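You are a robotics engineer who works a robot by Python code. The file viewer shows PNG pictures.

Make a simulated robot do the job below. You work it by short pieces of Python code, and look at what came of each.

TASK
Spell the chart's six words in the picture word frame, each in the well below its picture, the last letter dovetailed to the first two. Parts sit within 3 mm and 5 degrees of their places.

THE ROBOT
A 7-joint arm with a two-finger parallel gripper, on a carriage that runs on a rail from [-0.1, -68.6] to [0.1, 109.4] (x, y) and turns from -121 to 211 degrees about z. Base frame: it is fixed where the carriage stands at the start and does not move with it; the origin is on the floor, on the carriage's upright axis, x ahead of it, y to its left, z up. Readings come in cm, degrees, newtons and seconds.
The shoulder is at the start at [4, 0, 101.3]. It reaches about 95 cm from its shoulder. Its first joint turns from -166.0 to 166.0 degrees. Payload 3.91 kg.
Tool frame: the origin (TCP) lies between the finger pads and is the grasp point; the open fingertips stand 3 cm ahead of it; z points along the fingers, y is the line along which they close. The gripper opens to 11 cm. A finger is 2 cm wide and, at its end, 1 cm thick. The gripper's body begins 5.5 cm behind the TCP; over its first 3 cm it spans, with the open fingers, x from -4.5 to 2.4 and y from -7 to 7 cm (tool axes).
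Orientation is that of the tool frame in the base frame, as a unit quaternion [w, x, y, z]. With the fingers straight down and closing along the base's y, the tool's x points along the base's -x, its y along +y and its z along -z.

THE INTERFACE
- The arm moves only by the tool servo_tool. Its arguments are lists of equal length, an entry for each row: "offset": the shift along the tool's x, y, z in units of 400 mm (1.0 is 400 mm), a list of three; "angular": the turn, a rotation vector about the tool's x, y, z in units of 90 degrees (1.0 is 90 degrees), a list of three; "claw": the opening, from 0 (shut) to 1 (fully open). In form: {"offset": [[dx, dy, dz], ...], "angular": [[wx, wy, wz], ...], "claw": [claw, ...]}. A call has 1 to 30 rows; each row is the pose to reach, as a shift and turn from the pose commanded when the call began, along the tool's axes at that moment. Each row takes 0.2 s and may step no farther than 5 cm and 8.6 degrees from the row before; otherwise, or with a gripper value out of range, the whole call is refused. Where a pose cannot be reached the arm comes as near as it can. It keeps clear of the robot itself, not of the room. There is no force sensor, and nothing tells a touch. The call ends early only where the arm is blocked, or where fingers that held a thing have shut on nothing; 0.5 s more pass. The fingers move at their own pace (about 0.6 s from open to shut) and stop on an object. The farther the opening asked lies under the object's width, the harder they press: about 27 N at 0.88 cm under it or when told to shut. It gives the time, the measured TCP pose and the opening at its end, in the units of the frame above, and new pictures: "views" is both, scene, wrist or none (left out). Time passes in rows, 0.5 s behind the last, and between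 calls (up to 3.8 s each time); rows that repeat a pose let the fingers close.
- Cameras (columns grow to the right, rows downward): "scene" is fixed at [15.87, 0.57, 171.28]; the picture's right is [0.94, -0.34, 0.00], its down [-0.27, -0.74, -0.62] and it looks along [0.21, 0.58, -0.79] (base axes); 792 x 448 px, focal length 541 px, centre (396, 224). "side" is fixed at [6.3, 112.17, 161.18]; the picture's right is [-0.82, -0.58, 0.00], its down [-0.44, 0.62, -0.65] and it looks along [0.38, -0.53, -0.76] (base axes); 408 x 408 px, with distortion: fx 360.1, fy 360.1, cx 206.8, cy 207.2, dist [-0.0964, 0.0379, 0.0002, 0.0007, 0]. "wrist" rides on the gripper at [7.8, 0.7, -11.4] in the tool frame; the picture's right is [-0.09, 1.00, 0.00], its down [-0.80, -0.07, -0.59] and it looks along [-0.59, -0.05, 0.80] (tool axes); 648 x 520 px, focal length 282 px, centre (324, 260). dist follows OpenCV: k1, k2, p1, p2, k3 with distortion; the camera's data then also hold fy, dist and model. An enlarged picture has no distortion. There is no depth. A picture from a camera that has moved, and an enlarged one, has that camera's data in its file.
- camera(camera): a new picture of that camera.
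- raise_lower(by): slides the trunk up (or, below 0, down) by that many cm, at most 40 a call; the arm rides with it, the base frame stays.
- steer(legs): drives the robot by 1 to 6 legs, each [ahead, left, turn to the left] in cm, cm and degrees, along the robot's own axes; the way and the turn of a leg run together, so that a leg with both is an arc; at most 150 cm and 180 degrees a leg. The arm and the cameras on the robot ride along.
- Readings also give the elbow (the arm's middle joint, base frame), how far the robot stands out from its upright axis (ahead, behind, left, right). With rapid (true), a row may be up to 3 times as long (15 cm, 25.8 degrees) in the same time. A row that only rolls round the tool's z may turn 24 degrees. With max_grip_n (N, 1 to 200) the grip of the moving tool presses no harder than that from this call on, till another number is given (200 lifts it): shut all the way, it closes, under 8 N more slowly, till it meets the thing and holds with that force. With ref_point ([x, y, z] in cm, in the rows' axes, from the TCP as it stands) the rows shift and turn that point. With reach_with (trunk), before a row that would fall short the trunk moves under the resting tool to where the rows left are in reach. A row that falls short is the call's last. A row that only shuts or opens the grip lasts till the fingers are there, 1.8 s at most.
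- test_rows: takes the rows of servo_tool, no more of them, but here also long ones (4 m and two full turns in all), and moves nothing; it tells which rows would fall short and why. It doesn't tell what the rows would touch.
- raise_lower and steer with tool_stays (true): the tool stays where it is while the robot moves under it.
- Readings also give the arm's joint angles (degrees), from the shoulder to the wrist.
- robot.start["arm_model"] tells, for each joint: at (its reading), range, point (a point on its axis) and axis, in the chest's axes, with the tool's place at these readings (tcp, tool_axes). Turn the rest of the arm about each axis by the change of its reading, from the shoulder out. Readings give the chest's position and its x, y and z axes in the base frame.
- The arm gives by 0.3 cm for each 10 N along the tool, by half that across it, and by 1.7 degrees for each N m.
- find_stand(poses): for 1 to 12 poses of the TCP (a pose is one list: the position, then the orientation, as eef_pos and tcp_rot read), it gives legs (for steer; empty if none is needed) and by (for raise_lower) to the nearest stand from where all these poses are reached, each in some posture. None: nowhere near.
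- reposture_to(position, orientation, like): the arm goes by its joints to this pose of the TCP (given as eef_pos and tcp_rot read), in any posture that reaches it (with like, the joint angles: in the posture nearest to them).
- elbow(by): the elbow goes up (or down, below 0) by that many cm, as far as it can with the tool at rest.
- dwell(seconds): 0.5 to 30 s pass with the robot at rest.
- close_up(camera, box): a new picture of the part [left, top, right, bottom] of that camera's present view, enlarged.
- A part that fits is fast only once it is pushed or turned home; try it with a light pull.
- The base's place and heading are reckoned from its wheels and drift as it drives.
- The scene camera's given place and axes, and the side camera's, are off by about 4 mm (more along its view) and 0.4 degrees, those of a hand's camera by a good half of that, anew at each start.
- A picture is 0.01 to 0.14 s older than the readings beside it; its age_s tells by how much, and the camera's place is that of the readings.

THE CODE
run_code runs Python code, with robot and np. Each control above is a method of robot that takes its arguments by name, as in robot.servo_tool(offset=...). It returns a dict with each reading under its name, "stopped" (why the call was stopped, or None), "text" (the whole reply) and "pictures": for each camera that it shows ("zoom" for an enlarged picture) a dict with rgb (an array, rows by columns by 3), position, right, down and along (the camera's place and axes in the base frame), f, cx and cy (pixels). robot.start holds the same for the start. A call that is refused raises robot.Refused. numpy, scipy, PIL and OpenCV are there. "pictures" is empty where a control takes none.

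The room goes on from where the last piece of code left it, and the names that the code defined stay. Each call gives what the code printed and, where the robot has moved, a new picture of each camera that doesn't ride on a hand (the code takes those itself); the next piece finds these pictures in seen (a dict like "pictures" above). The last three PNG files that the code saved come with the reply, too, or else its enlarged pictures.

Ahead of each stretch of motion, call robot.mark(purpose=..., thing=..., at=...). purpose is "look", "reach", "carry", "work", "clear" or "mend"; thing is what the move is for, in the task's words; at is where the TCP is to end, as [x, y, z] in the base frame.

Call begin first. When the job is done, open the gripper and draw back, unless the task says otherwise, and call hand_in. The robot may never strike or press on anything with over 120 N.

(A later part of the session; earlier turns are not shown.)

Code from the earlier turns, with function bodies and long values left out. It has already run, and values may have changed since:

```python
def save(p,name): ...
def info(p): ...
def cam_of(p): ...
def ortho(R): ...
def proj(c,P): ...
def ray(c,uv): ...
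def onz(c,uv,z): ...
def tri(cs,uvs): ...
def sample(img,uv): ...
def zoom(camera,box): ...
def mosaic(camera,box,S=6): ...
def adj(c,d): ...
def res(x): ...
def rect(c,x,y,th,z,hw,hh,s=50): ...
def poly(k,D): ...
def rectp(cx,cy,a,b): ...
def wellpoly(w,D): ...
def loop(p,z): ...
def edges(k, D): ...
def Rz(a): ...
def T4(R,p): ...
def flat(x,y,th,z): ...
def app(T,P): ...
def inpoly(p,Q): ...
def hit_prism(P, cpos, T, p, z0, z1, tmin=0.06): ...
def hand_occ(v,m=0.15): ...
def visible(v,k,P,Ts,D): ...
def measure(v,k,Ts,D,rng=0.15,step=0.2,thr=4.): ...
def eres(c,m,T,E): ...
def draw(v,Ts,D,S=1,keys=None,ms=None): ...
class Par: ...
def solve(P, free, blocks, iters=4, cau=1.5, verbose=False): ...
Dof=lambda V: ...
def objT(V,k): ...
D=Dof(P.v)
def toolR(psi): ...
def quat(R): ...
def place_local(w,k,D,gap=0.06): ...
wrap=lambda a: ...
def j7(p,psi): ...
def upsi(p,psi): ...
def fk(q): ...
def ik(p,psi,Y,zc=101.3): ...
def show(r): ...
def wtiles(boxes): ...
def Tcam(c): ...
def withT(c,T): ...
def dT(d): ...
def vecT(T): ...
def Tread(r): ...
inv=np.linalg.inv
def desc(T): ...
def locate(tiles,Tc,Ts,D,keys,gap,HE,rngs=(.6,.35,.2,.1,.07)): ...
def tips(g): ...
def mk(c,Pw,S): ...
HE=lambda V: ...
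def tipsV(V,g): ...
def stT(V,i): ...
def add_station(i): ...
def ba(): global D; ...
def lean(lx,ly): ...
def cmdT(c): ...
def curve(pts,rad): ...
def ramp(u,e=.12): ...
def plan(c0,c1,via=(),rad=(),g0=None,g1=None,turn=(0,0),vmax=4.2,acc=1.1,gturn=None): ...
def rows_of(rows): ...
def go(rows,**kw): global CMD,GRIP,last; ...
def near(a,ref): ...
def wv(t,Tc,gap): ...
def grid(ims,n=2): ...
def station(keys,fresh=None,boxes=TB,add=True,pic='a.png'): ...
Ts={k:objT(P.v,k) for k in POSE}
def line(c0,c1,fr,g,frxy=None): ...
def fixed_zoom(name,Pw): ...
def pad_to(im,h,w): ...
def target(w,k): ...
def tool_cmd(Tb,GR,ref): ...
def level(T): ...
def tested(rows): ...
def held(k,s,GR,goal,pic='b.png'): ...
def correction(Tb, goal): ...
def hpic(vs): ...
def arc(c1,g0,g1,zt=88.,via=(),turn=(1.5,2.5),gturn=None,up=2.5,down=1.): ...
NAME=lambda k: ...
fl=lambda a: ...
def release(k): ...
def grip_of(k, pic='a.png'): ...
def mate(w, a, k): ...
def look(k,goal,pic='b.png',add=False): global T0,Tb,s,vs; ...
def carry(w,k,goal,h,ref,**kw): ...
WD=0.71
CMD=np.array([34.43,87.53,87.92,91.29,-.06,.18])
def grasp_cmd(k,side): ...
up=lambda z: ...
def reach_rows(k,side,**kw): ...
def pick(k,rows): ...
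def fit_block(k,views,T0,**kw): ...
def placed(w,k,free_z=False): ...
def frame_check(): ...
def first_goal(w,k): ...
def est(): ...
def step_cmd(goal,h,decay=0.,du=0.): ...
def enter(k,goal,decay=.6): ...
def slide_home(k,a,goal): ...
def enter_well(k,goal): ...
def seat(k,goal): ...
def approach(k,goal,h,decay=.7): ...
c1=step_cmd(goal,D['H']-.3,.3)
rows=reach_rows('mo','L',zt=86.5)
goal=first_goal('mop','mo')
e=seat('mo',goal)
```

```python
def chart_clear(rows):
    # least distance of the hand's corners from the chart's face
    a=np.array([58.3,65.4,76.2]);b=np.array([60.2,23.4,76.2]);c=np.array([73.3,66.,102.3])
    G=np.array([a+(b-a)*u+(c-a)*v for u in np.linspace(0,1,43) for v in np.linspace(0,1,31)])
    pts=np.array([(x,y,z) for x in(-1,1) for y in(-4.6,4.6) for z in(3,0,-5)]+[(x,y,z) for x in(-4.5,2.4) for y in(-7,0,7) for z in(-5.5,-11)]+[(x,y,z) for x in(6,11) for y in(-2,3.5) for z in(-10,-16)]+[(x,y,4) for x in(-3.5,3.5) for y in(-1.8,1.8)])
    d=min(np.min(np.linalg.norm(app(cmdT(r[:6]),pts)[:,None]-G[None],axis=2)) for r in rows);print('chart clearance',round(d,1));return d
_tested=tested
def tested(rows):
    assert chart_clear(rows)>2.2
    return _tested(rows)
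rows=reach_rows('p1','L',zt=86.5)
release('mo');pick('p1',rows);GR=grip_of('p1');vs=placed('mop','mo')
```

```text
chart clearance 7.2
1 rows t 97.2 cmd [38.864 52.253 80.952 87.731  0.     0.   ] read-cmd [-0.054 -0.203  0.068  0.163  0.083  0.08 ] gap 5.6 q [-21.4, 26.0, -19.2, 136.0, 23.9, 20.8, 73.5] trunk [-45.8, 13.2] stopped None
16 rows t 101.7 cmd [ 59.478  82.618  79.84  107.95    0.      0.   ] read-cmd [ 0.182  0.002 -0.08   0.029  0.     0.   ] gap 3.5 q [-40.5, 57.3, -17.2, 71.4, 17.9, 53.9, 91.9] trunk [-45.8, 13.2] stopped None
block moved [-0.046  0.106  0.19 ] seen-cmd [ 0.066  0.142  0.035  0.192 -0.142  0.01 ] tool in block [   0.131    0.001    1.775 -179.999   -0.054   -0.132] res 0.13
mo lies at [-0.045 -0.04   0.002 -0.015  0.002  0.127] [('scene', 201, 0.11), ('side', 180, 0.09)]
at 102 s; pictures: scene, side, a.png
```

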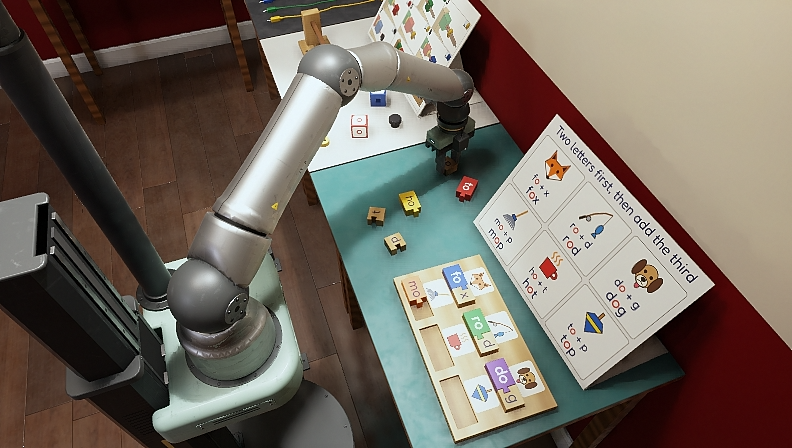

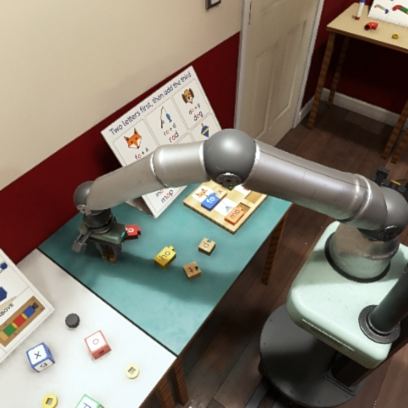

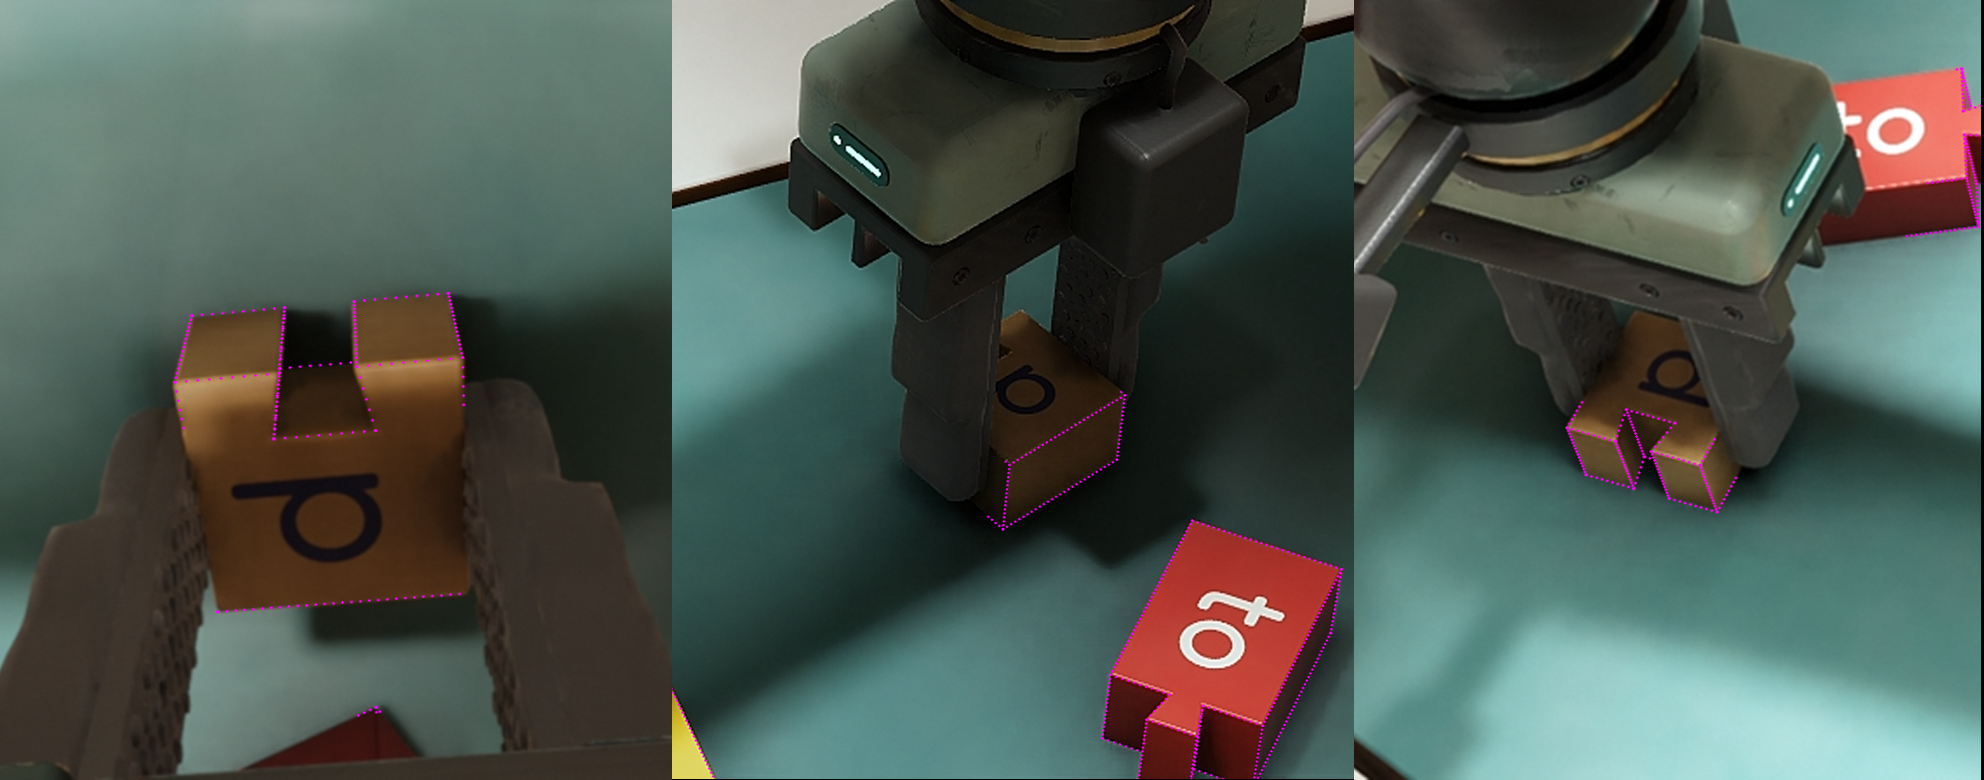

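```python
def plan(c0,c1,via=(),rad=(),g0=None,g1=None,turn=(0,0),vmax=4.2,acc=1.1,gturn=None):
    s,X=curve([c0[:3],*via,c1[:3]],rad);L=s[-1];u=ramp((s-turn[0])/(L-turn[0]-turn[1]))
    gt=gturn or turn;ug=ramp((s-gt[0])/(L-gt[0]-gt[1]));dec=.55 if g1==0 and abs(c1[3]-c0[3])<120 else acc
    C=np.c_[X,c0[3:]+(c1[3:]-c0[3:])*u[:,None],g0+(g1-g0)*ug]
    m=(s[1:]+s[:-1])/2;v=np.minimum(vmax,np.sqrt(2*np.minimum(acc*m,dec*(L-m))))
    t=np.r_[0,np.cumsum(np.maximum(np.diff(s)/v,abs(np.diff(C[:,3]))/8.45))];N=max(2,int(np.ceil(t[-1])));tt=np.linspace(0,t[-1],N+1)[1:]
    return np.stack([np.interp(tt,t,C[:,k]) for k in range(7)],1)
BIAS=np.array([.0,-.02]);STATIC=np.array([.01,-.01])
goal=mate('mop','mo','p1')
carry('mop','p1',goal,D['H']+.42,88,zt=86.3,up=2.,turn=(2,2),down=1.)
look('p1',goal,add=True)
Tf,sd,q=fit_block('mo',vs,Ts['mo'],sg=(.2,.2,.01,.1,.1,2));print('mo',vecT(inv(target('mop','mo'))@Tf),sd,q)
```

```text
slack 0.222 mate vs nominal [-0.025 -0.03  -0.     0.     0.     0.089]
chart clearance 6.4
17 rows t 105.4 cmd [38.682 47.864 83.416 87.75   0.     0.   ] read-cmd [ 0.258 -0.154 -0.146  0.143 -0.085 -0.242] gap 3.5 q [-19.0, 22.7, -24.5, 135.7, 21.6, 25.0, 68.4] trunk [-45.8, 13.2] stopped None
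seen-cmd [ 0.265 -0.055 -0.055  0.153 -0.045 -0.316] res mm 0.07 613 [0.017 0.028 0.015 0.096 0.052 0.042]
p1 by grip    [ 0.036  0.269  2.491  0.099 -0.371  0.153]
p1 by fitting [ 0.028  0.257  2.505  0.023 -0.943  0.298] sd [0.004 0.005 0.007 0.222 0.192 0.139] [('wrist', 174, 0.15), ('scene', 89, 0.08), ('side', 162, 0.13)]
  bottom centre [0.063 0.258] tool in block [  0.156   0.01    1.758 179.856  -0.626  -0.055]
mo [-0.04  -0.043  0.008 -0.044 -0.023  0.119] [0.008 0.004 0.008 0.095 0.091 0.122] [('wrist', 91, 0.08), ('side', 167, 0.07)]
at 105 s; pictures: scene, side, b.png
```

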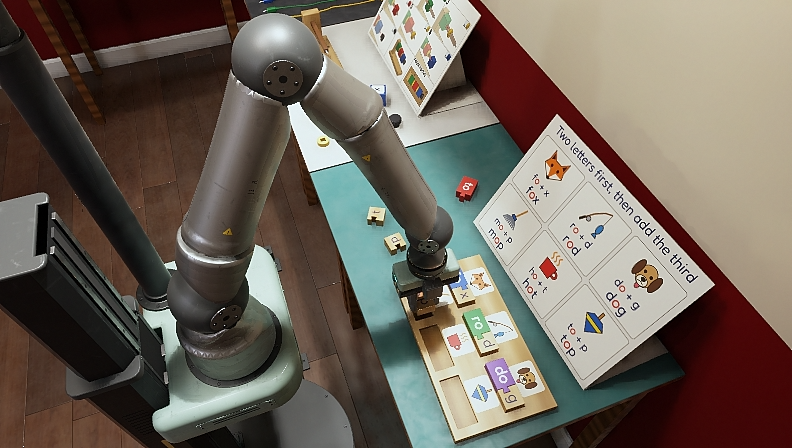

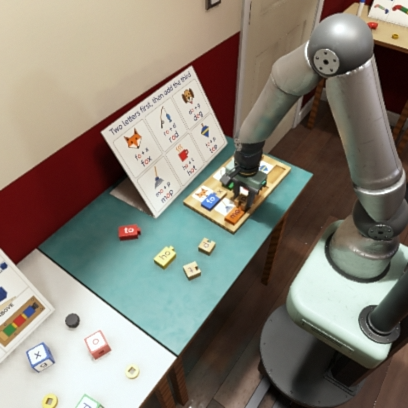

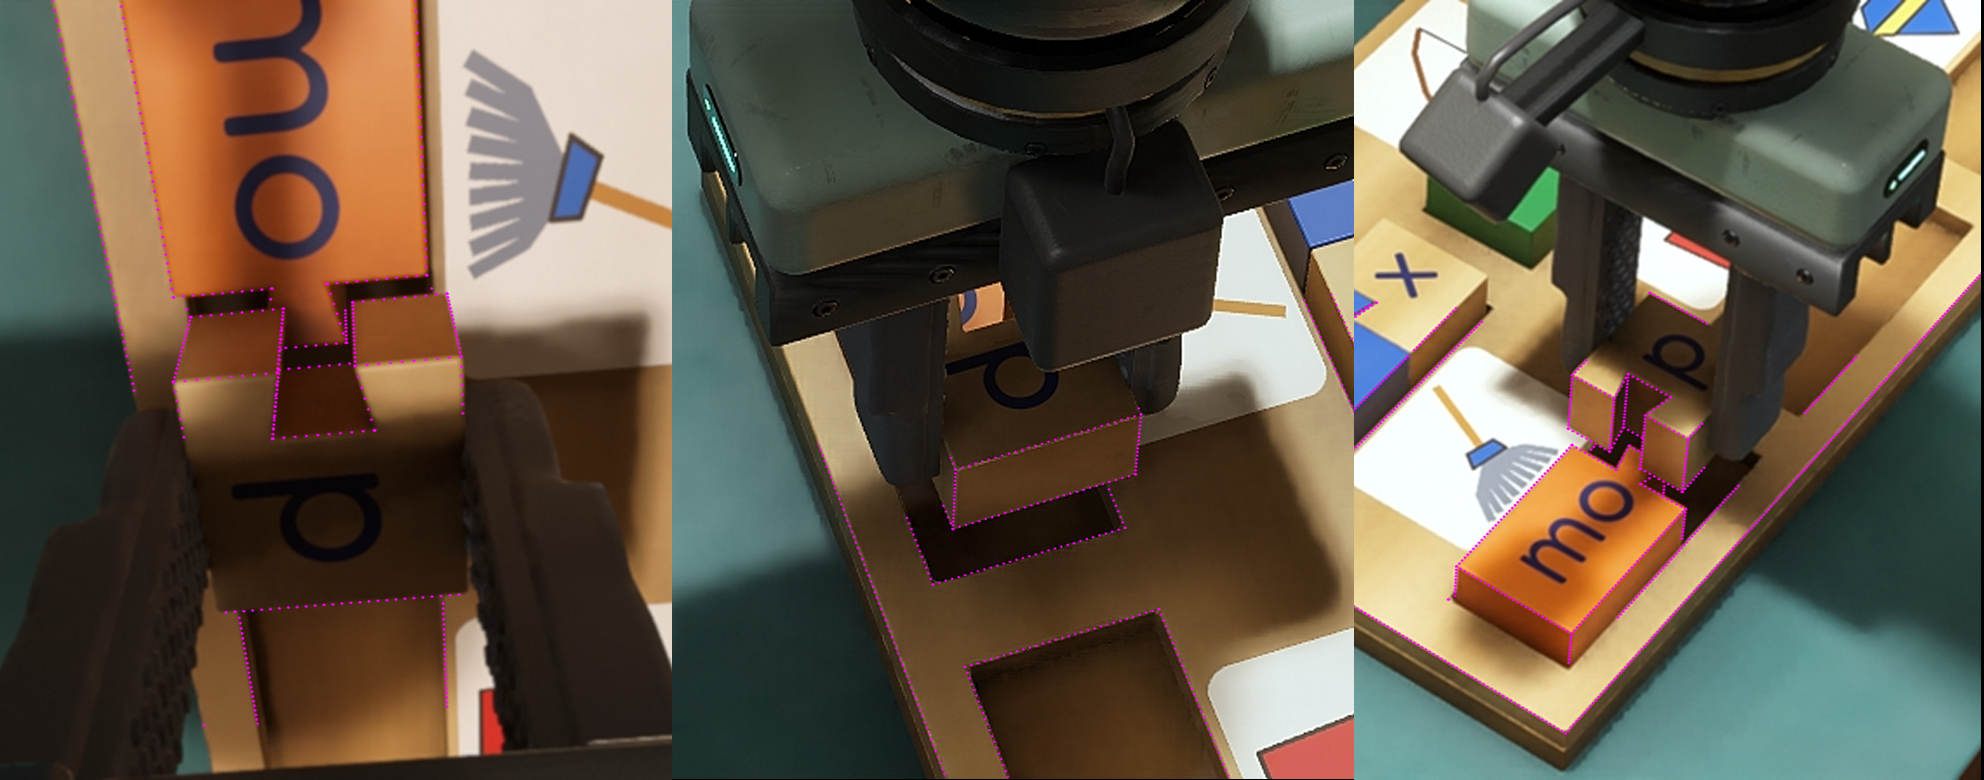

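```python
e=approach('p1',goal,D['H']+.19,.5)
```

```text
step [-0.132  0.032 -0.223 -0.225  0.     0.   ]
2 rows t 106.1 cmd [38.55  47.896 83.193 87.525  0.     0.   ] read-cmd [-0.06  -0.036 -0.043  0.045  0.003  0.162] gap 3.5 q [-18.5, 22.6, -23.9, 136.2, 22.4, 24.4, 67.9] trunk [-45.8, 13.2] stopped None
seen-cmd [ 0.113  0.052 -0.005  0.075  0.035  0.101] res mm 0.08 576 [0.017 0.028 0.015 0.095 0.052 0.041]
p1 by grip    [-0.105 -0.018  2.319  0.163  0.049 -0.15 ]
p1 by fitting [-0.106 -0.021  2.333  0.104 -0.493 -0.112] sd [0.004 0.005 0.007 0.228 0.197 0.139] [('wrist', 172, 0.15), ('scene', 90, 0.08), ('side', 166, 0.19)]
  bottom centre [-0.088 -0.018] tool in block [  0.149   0.002   1.759 179.963  -0.595  -0.074]
over [-0.099 -0.021  2.329  0.163  0.049 -0.131]
at 106 s; pictures: scene, side, b.png
```

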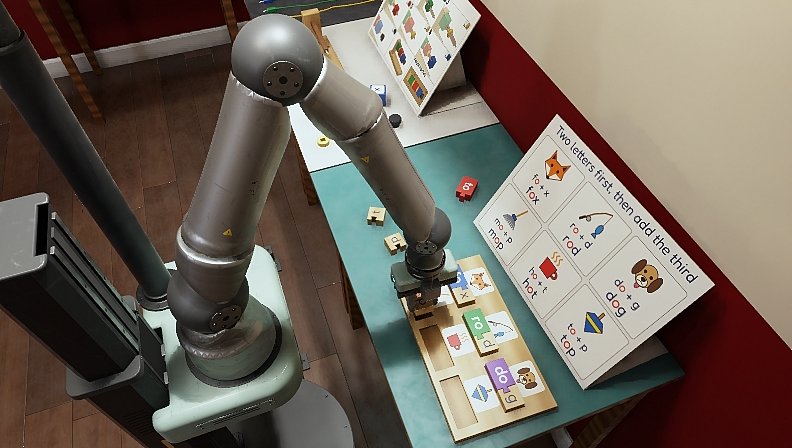

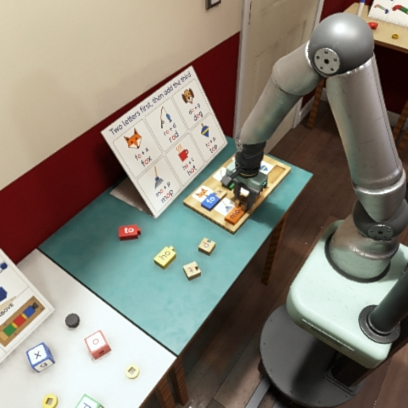

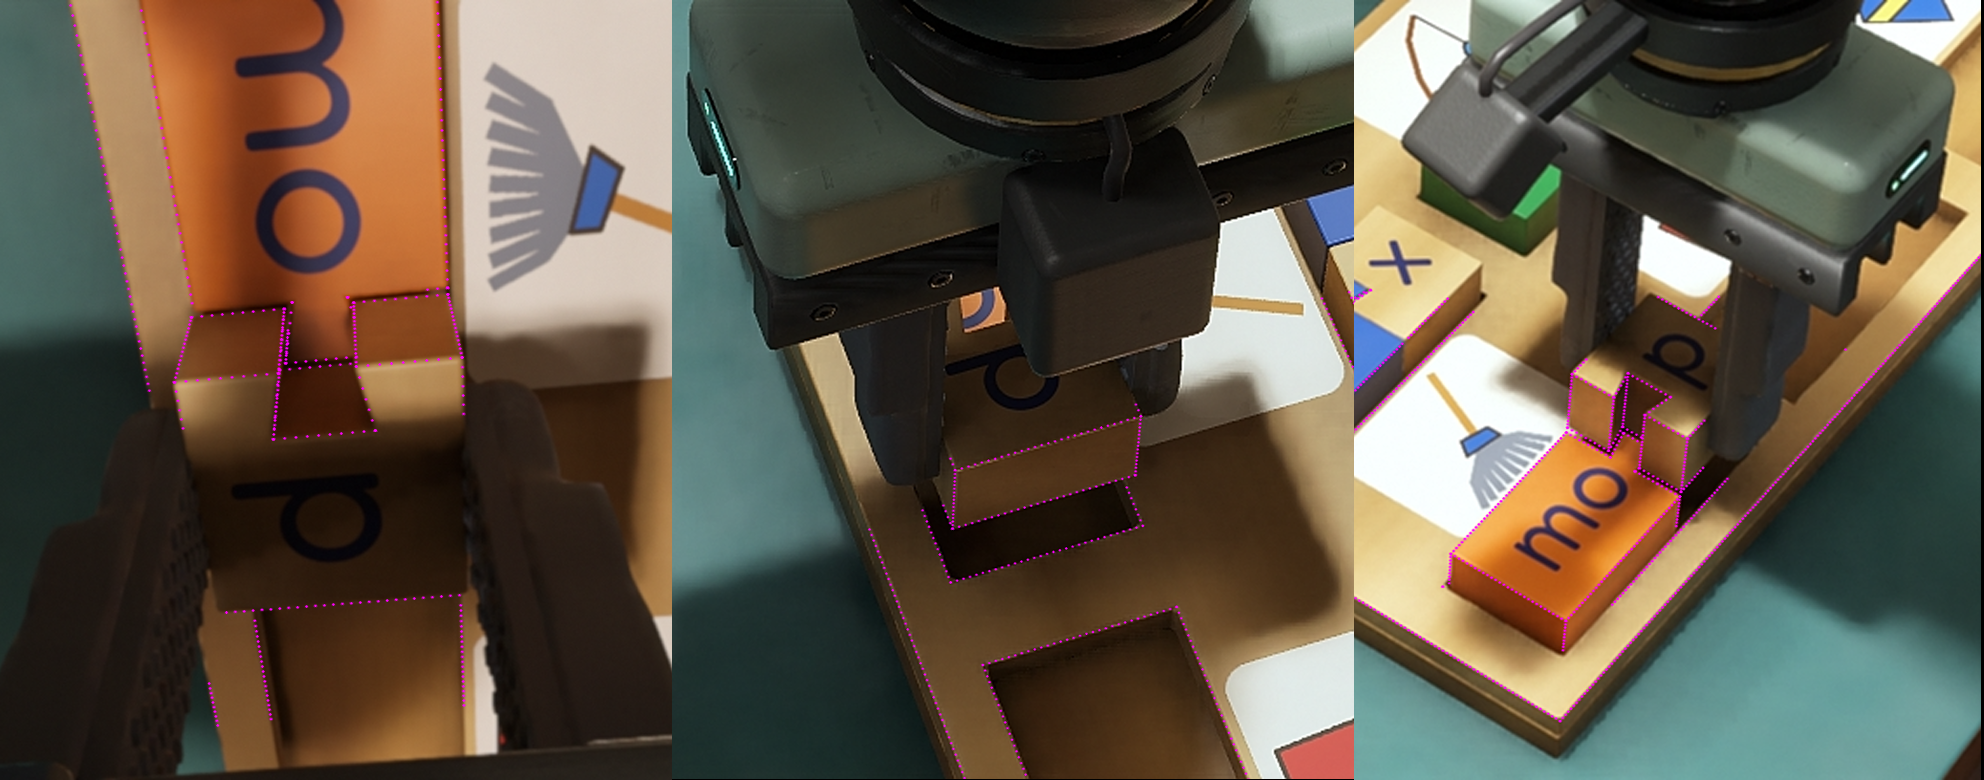

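```python
def enter2(k,goal,decay=.3):
    c1=step_cmd(goal,D['H']-.3,decay)
    go(line(CMD,c1,[.08,.4,1],0,[1,1,1]));look(k,goal);e=vecT(inv(goal)@est());print('entered?',e);return e
e=enter2('p1',goal)
assert e[2]<D['H']-.17 and abs(e[1])<.08 and abs(e[0])<.11
e=slide_home('p1','mo',goal)
```

```text
step [ 0.045 -0.082 -0.506  0.131  0.     0.   ]
3 rows t 107.1 cmd [38.595 47.815 82.688 87.656  0.     0.   ] read-cmd [ 0.195 -0.025 -0.128 -0.17   0.004  0.162] gap 3.5 q [-17.7, 23.5, -23.2, 136.1, 23.1, 23.8, 67.2] trunk [-45.8, 13.2] stopped None
seen-cmd [ 0.184  0.008 -0.022 -0.042  0.056  0.216] res mm 0.07 536 [0.018 0.03  0.015 0.103 0.054 0.044]
p1 by grip    [ 0.012  0.103  1.797  0.179  0.164 -0.136]
p1 by fitting [-0.011  0.081  1.828 -0.031 -0.577 -0.204] sd [0.005 0.006 0.008 0.238 0.223 0.145] [('wrist', 130, 0.13), ('scene', 89, 0.07), ('side', 133, 0.12)]
  bottom centre [0.01 0.08] tool in block [   0.177    0.017    1.741 -179.931   -0.795    0.077]
entered? [ 0.006  0.085  1.819  0.179  0.164 -0.17 ]
Traceback (most recent call last):
  File "code52", line 6, in <module>
    assert e[2]<D['H']-.17 and abs(e[1])<.08 and abs(e[0])<.11
           ^^^^^^^^^^^^^^^^^^^^^^^^^^^^^^^^^^^^^^^^^^^^^^^^^^^
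AssertionError
at 107 s; pictures: scene, side, b.png
```

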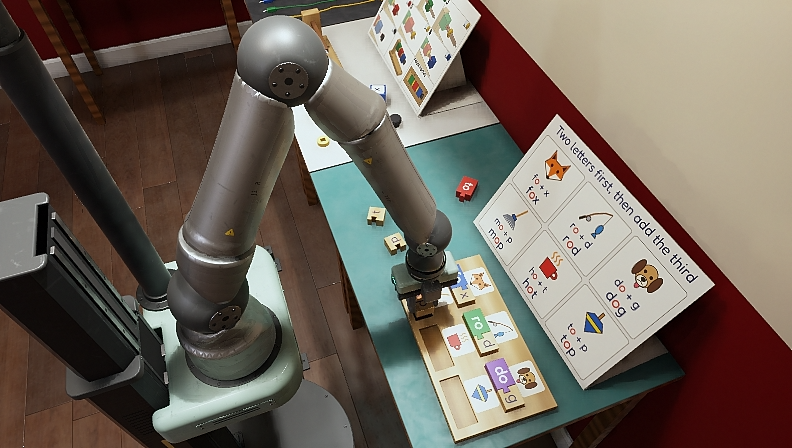

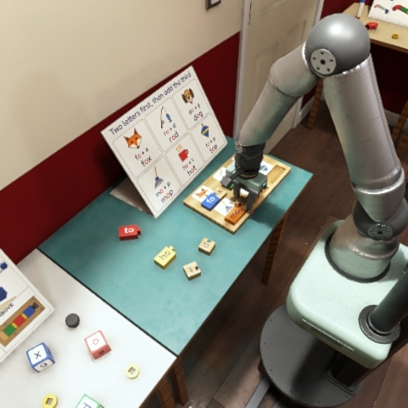

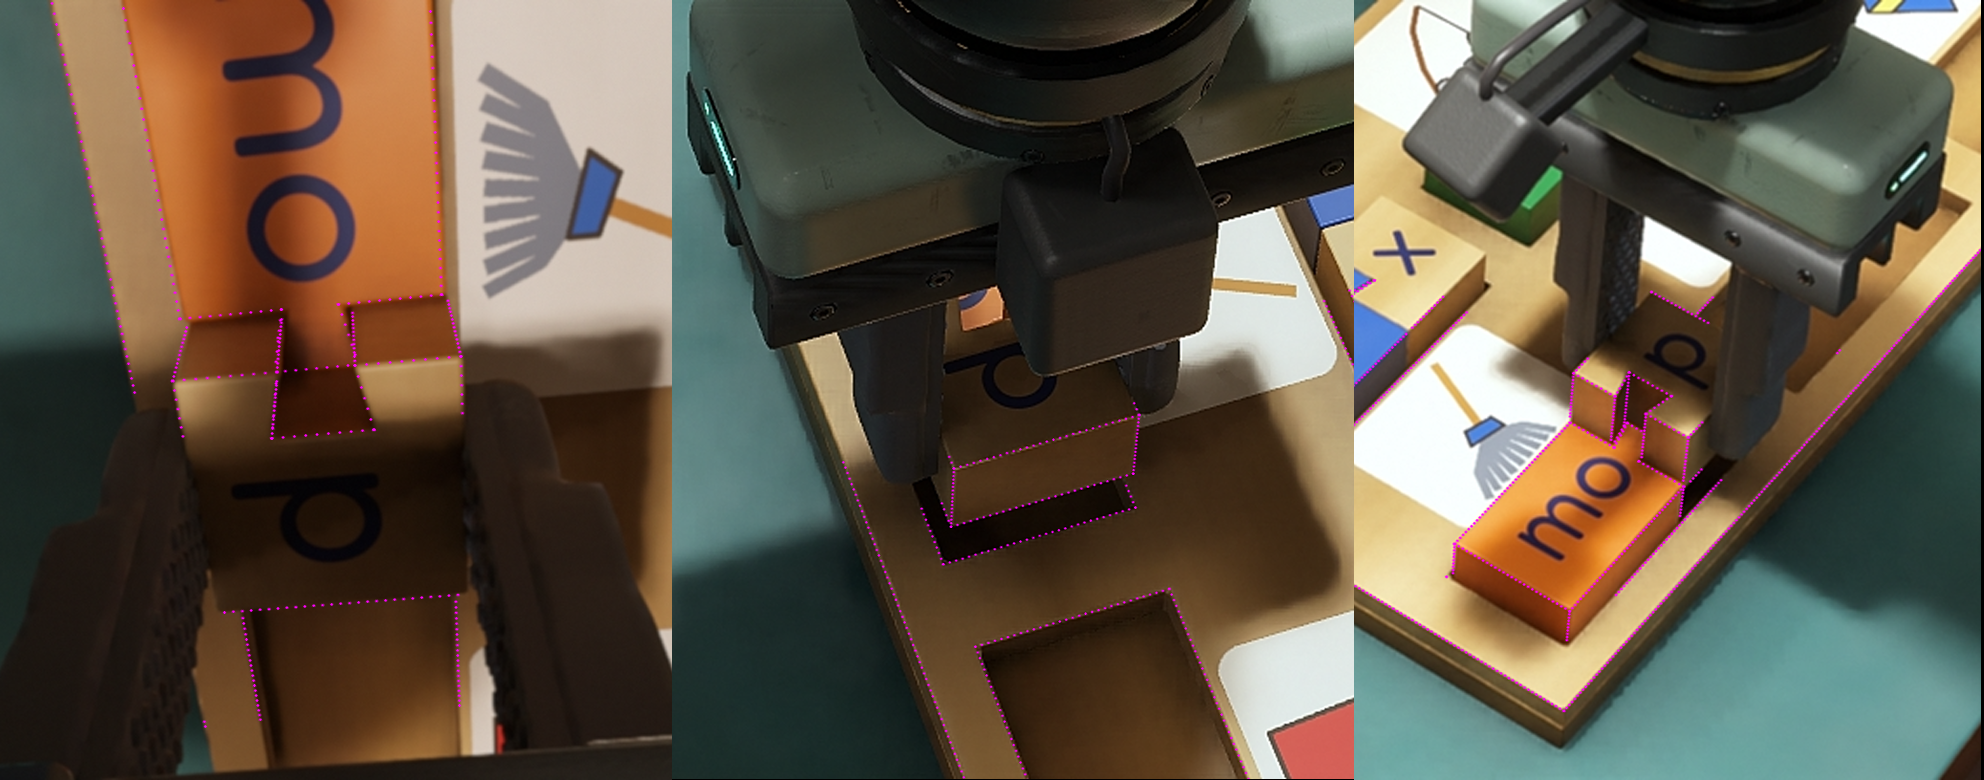

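```python
c1=step_cmd(goal,WD+.2,.3)
robot.mark(purpose='work',thing='the "p" block, pressed home on the dovetail of "mo"',at=fl(c1[:3]-[0,0,WD+.2]))
go(line(CMD,c1,[.5,1],0,[1,1]));look('p1',goal);e=vecT(inv(goal)@est());print(e)
def finish(k,goal,decay=.15):
    c1=step_cmd(goal,-.12,decay);c1[[0,1,3]]=CMD[[0,1,3]]+.7*(c1-CMD)[[0,1,3]]
    go(line(CMD,c1,[.15,.55,1],0,[1,1,1]));look(k,goal);e=vecT(inv(goal)@est());print('home?',e);return e
assert abs(e[0])<.12 and abs(e[1])<.12
e=finish('p1',goal)
```

```text
step [-0.036  0.012 -0.924  0.17   0.     0.   ]
2 rows t 107.8 cmd [38.559 47.826 81.764 87.826  0.     0.   ] read-cmd [-0.069  0.024  0.116 -0.257  0.003  0.162] gap 3.5 q [-16.6, 24.7, -21.8, 136.4, 24.5, 22.2, 66.0] trunk [-45.8, 13.2] stopped None
seen-cmd [ 0.08   0.046 -0.012 -0.123  0.081  0.327] res mm 0.1 480 [0.016 0.03  0.015 0.106 0.055 0.046]
p1 by grip    [-0.035 -0.037  0.883  0.199  0.277 -0.047]
p1 by fitting [-0.074 -0.053  0.918  0.129 -0.135 -0.182] sd [0.005 0.006 0.008 0.273 0.236 0.158] [('wrist', 110, 0.11), ('scene', 90, 0.1), ('side', 95, 0.13)]
  bottom centre [-0.069 -0.048] tool in block [   0.182    0.015    1.739 -179.864   -0.466   -0.063]
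[-0.057 -0.049  0.907  0.199  0.277 -0.115]
step [ 0.054 -0.055 -1.036  0.115  0.     0.   ]
3 rows t 108.7 cmd [38.597 47.788 80.728 87.906  0.     0.   ] read-cmd [ 0.053 -0.038  0.112  0.149  0.082  0.08 ] gap 3.5 q [-15.1, 26.1, -20.2, 136.4, 25.7, 20.7, 64.4] trunk [-45.8, 13.2] stopped None
seen-cmd [0.078 0.118 0.128 0.138 0.083 0.035] res mm 0.09 433 [0.016 0.029 0.014 0.108 0.053 0.05 ]
p1 by grip    [-0.061 -0.003 -0.013  0.214 -0.015  0.295]
p1 by fitting [-0.043 -0.017 -0.007  0.171  0.628  0.345] sd [0.007 0.007 0.016 0.356 0.5   0.226] [('wrist', 56, 0.1), ('scene', 45, 0.04), ('side', 35, 0.11)]
  bottom centre [-0.066 -0.01 ] tool in block [  0.093   0.013   1.769 179.952   0.59   -0.09 ]
home? [-0.057 -0.013 -0.009  0.214 -0.015  0.32 ]
at 109 s; pictures: scene, side, b.png
```

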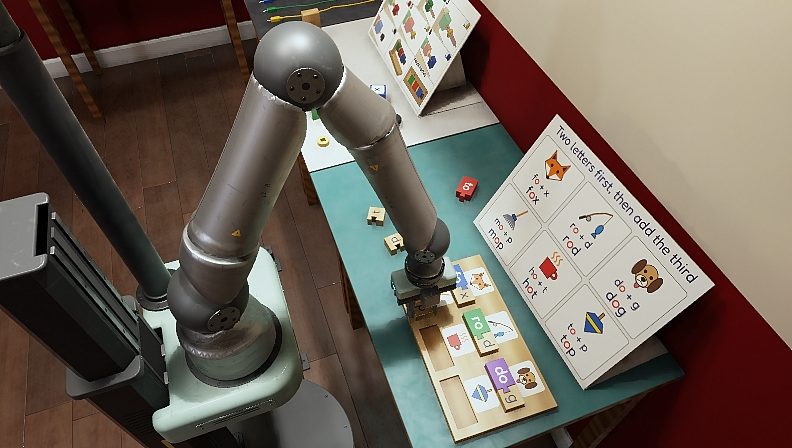

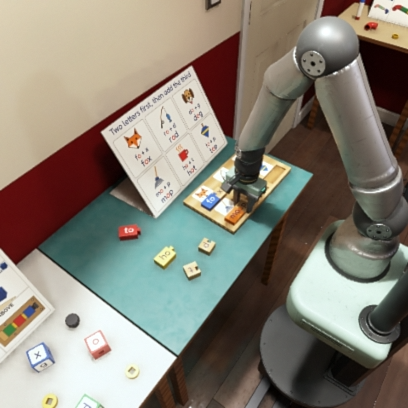

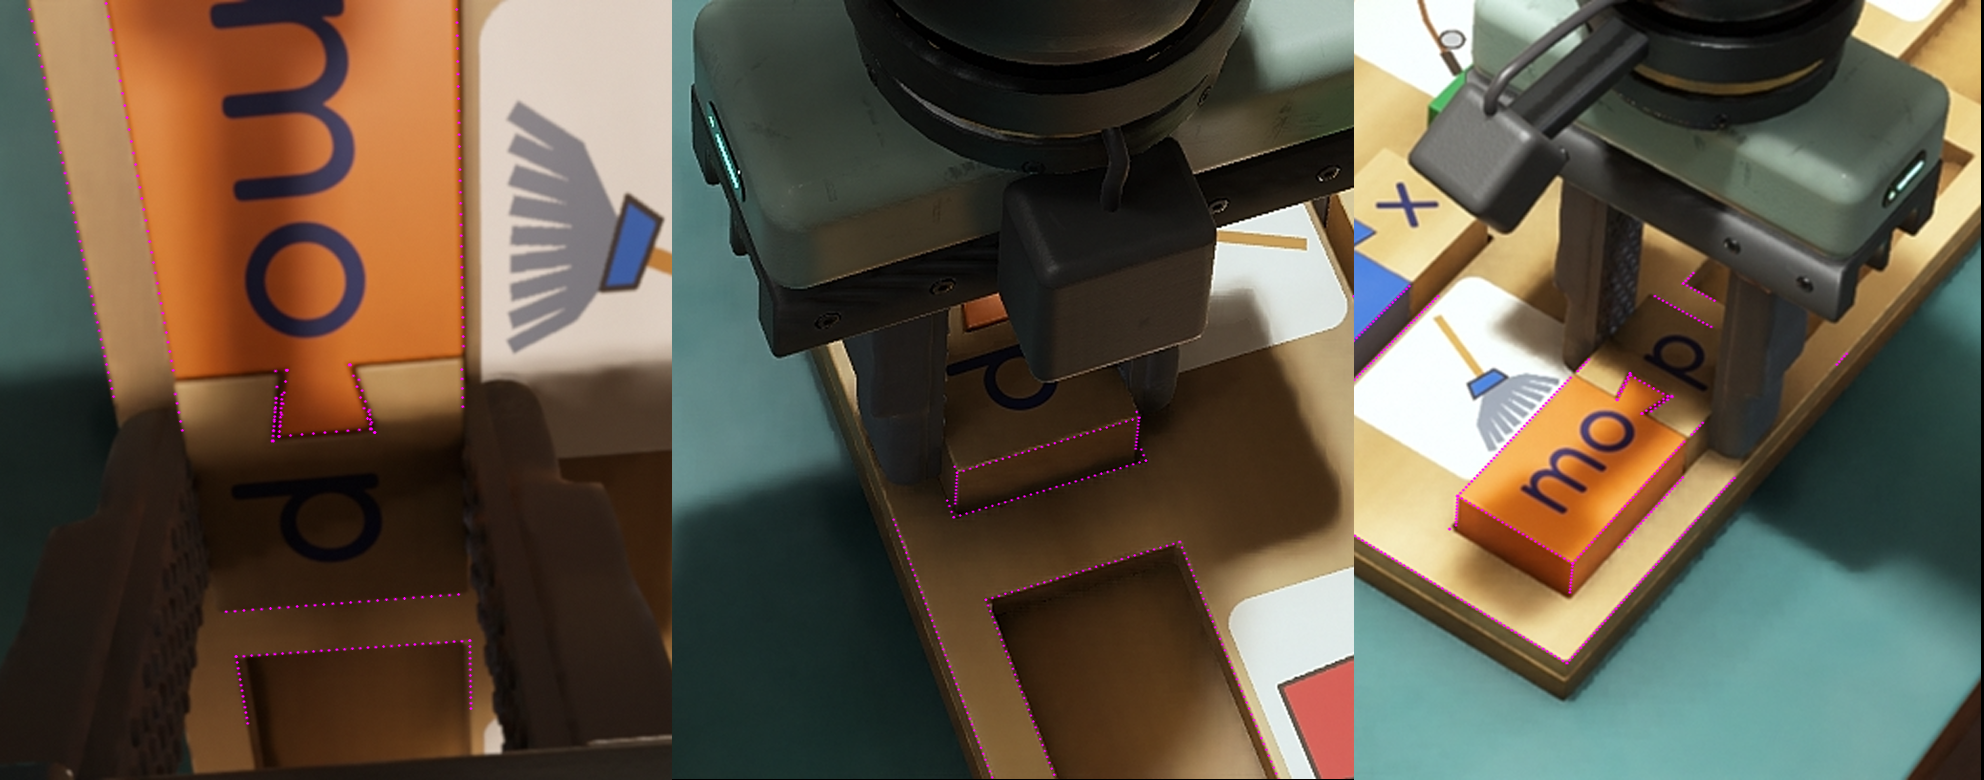

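```python
rows=reach_rows('ho','L',zt=86.3)
release('p1');pick('ho',rows);GR=grip_of('ho');vs=placed('mop','mo');vs=placed('mop','p1');frame_check()
```

```text
chart clearance 9.8
1 rows t 109.4 cmd [38.597 47.788 80.728 87.906  0.     0.   ] read-cmd [-0.117  0.042  0.092  0.149  0.082  0.08 ] gap 5.6 q [-15.1, 26.2, -20.1, 136.5, 25.7, 20.6, 64.4] trunk [-45.8, 13.2] stopped None
14 rows t 113.2 cmd [46.756 74.846 79.84  88.083  0.     0.   ] read-cmd [-0.016 -0.166  0.    -0.028  0.082  0.08 ] gap 3.5 q [-46.0, 40.5, -19.8, 108.4, 22.8, 34.9, 103.4] trunk [-45.8, 13.2] stopped None
block moved [-0.005  0.077  0.135] seen-cmd [ 0.067 -0.073 -0.026  0.04   0.041  0.203] tool in block [  0.176  -0.009   1.714 179.905  -0.205   0.035] res 0.09
mo lies at [-0.058 -0.041  0.002 -0.013  0.003  0.131] [('scene', 142, 0.11), ('side', 157, 0.14)]
p1 lies at [-0.079 -0.034  0.001  0.047 -0.012  0.456] [('scene', 111, 0.13), ('side', 101, 0.06)]
frame moved [ 0.001 -0.004  0.007] [('scene', 255, 0.09), ('scene', 272, 0.11), ('scene', 321, 0.07)]
at 113 s; pictures: scene, side, a.png
```

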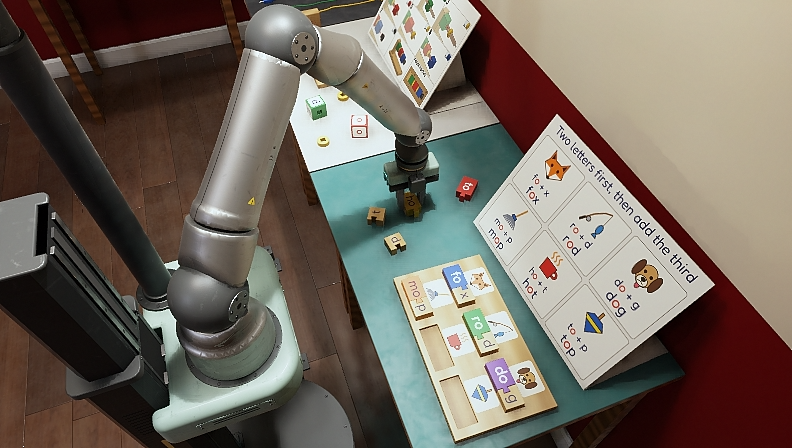

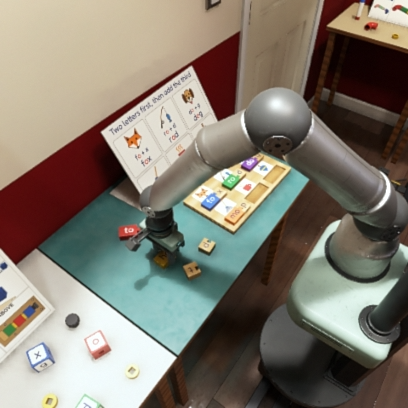

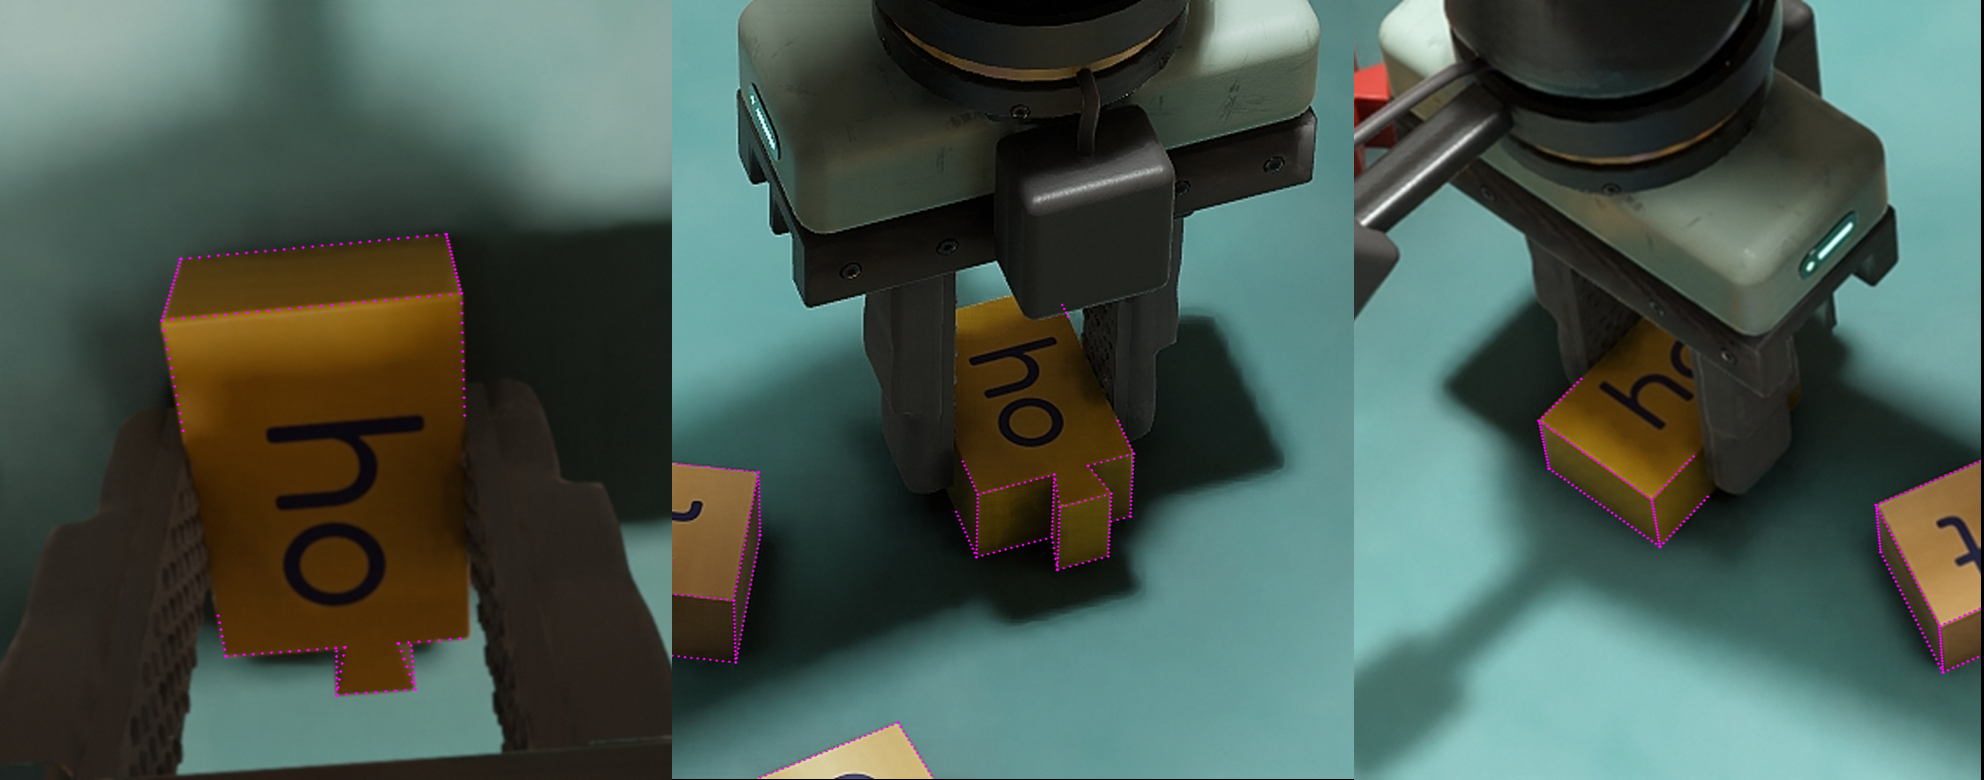

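```python
BIAS=np.array([.1,.0]);STATIC=np.array([.07,.05])
goal=first_goal('hot','ho')
carry('hot','ho',goal,WD+.45,88,zt=86.3,up=2.,turn=(1.8,3.2),down=2.)
look('ho',goal,add=True)
e=enter_well('ho',goal)
assert e[2]<WD-.2 and abs(e[1])<.11
e=seat('ho',goal)
```

```text
chart clearance 10.0
16 rows t 116.7 cmd [38.341 41.443 81.968 87.565  0.     0.   ] read-cmd [-0.031 -0.123 -0.188  0.005  0.     0.   ] gap 3.5 q [-6.9, 25.2, -23.0, 135.2, 24.6, 23.3, 55.3] trunk [-45.8, 13.2] stopped None
seen-cmd [ 0.015 -0.11  -0.048  0.198  0.005  0.322] res mm 0.13 488 [0.017 0.029 0.017 0.111 0.059 0.041]
ho by grip    [ 0.11  -0.082  1.112 -0.042  0.117  0.198]
ho by fitting [ 0.094 -0.098  1.132 -0.107 -0.102 -0.204] sd [0.004 0.005 0.007 0.213 0.154 0.081] [('wrist', 160, 0.15), ('scene', 158, 0.11), ('side', 138, 0.12)]
  bottom centre [ 0.098 -0.102] tool in block [   0.198    0.007    1.693 -179.693   -0.424    0.097]
step [ 0.077  0.016 -0.81   0.003  0.     0.   ]
3 rows t 117.6 cmd [38.418 41.46  81.159 87.567  0.     0.   ] read-cmd [0.002 0.03  0.161 0.002 0.    0.   ] gap 3.5 q [-6.2, 26.3, -21.9, 135.1, 25.6, 22.2, 54.7] trunk [-45.8, 13.2] stopped None
seen-cmd [-0.006  0.006  0.049  0.151  0.009  0.303] res mm 0.15 431 [0.018 0.029 0.018 0.12  0.064 0.045]
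ho by grip    [-0.024 -0.032  0.4   -0.037  0.099  0.154]
ho by fitting [-0.03  -0.023  0.454  0.051  0.344  0.178] sd [0.006 0.005 0.009 0.266 0.178 0.094] [('wrist', 130, 0.09), ('scene', 116, 0.15), ('side', 93, 0.14)]
  bottom centre [-0.043 -0.021] tool in block [  0.175  -0.015   1.661 179.88    0.041  -0.054]
entered? [-0.032 -0.025  0.438 -0.037  0.099  0.166]
step [ 0.025 -0.004 -0.443 -0.166  0.     0.   ]
2 rows t 118.2 cmd [38.443 41.455 80.716 87.401  0.     0.   ] read-cmd [-0.003 -0.125  0.014  0.168  0.     0.   ] gap 3.5 q [-5.5, 27.0, -21.2, 134.9, 26.2, 21.7, 54.1] trunk [-45.8, 13.2] stopped None
seen-cmd [ 0.054 -0.033  0.087  0.287 -0.029  0.252] res mm 0.13 435 [0.017 0.029 0.017 0.12  0.063 0.044]
ho by grip    [ 0.017  0.054 -0.006 -0.073  0.046  0.124]
ho by fitting [0.008 0.044 0.026 0.019 0.135 0.021] sd [0.006 0.005 0.009 0.289 0.185 0.095] [('wrist', 124, 0.12), ('scene', 99, 0.17), ('side', 88, 0.12)]
  bottom centre [0.003 0.045] tool in block [   0.183    0.005    1.682 -179.993   -0.115   -0.058]
seated? [ 0.009  0.048  0.016 -0.073  0.046  0.072]
at 118 s; pictures: scene, side, b.png
```

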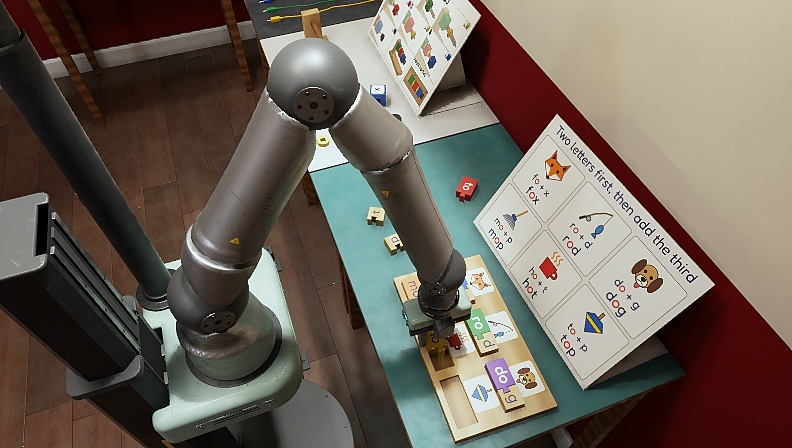

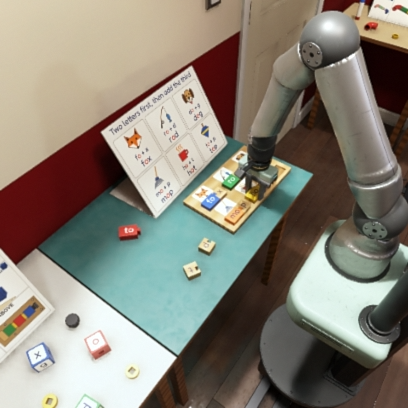

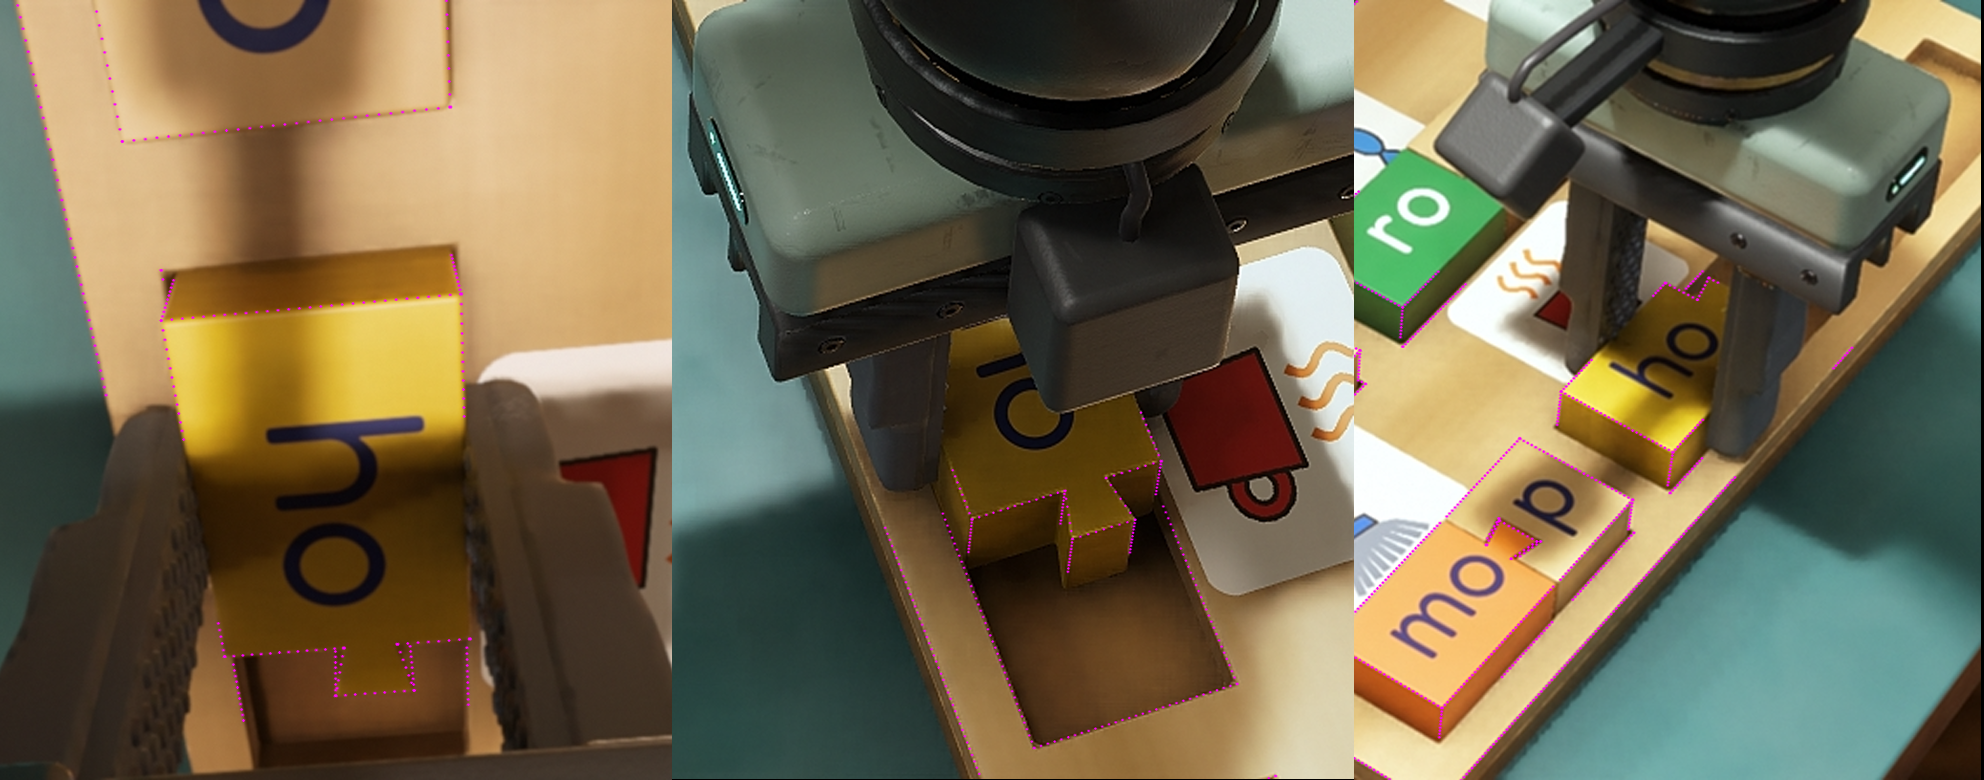

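```python
rows=reach_rows('t','R',zt=86.3)
release('ho');pick('t',rows);GR=grip_of('t');vs=placed('hot','ho')
```

```text
chart clearance 16.4
1 rows t 118.8 cmd [38.443 41.455 80.716 87.401  0.     0.   ] read-cmd [-0.013 -0.125  0.034  0.085  0.     0.   ] gap 5.59 q [-5.5, 27.0, -21.2, 135.0, 26.2, 21.7, 54.1] trunk [-45.8, 13.2] stopped None
15 rows t 122.9 cmd [38.449 74.104 79.84  61.84   0.     0.   ] read-cmd [-0.109 -0.034  0.23   0.009  0.059 -0.098] gap 3.51 q [-57.0, 34.7, -25.2, 122.8, 30.3, 28.5, 126.6] trunk [-45.8, 13.2] stopped None
block moved [-0.007  0.029 -0.164] seen-cmd [ 0.007  0.092  0.126  0.035  0.055 -0.109] tool in block [ 0.292  0.01   1.866  0.199 -0.069 -0.1  ] res 0.12
ho lies at [ 0.006  0.041 -0.002  0.012 -0.059  0.063] [('scene', 202, 0.07), ('side', 179, 0.09)]
at 123 s; pictures: scene, side, a.png
```

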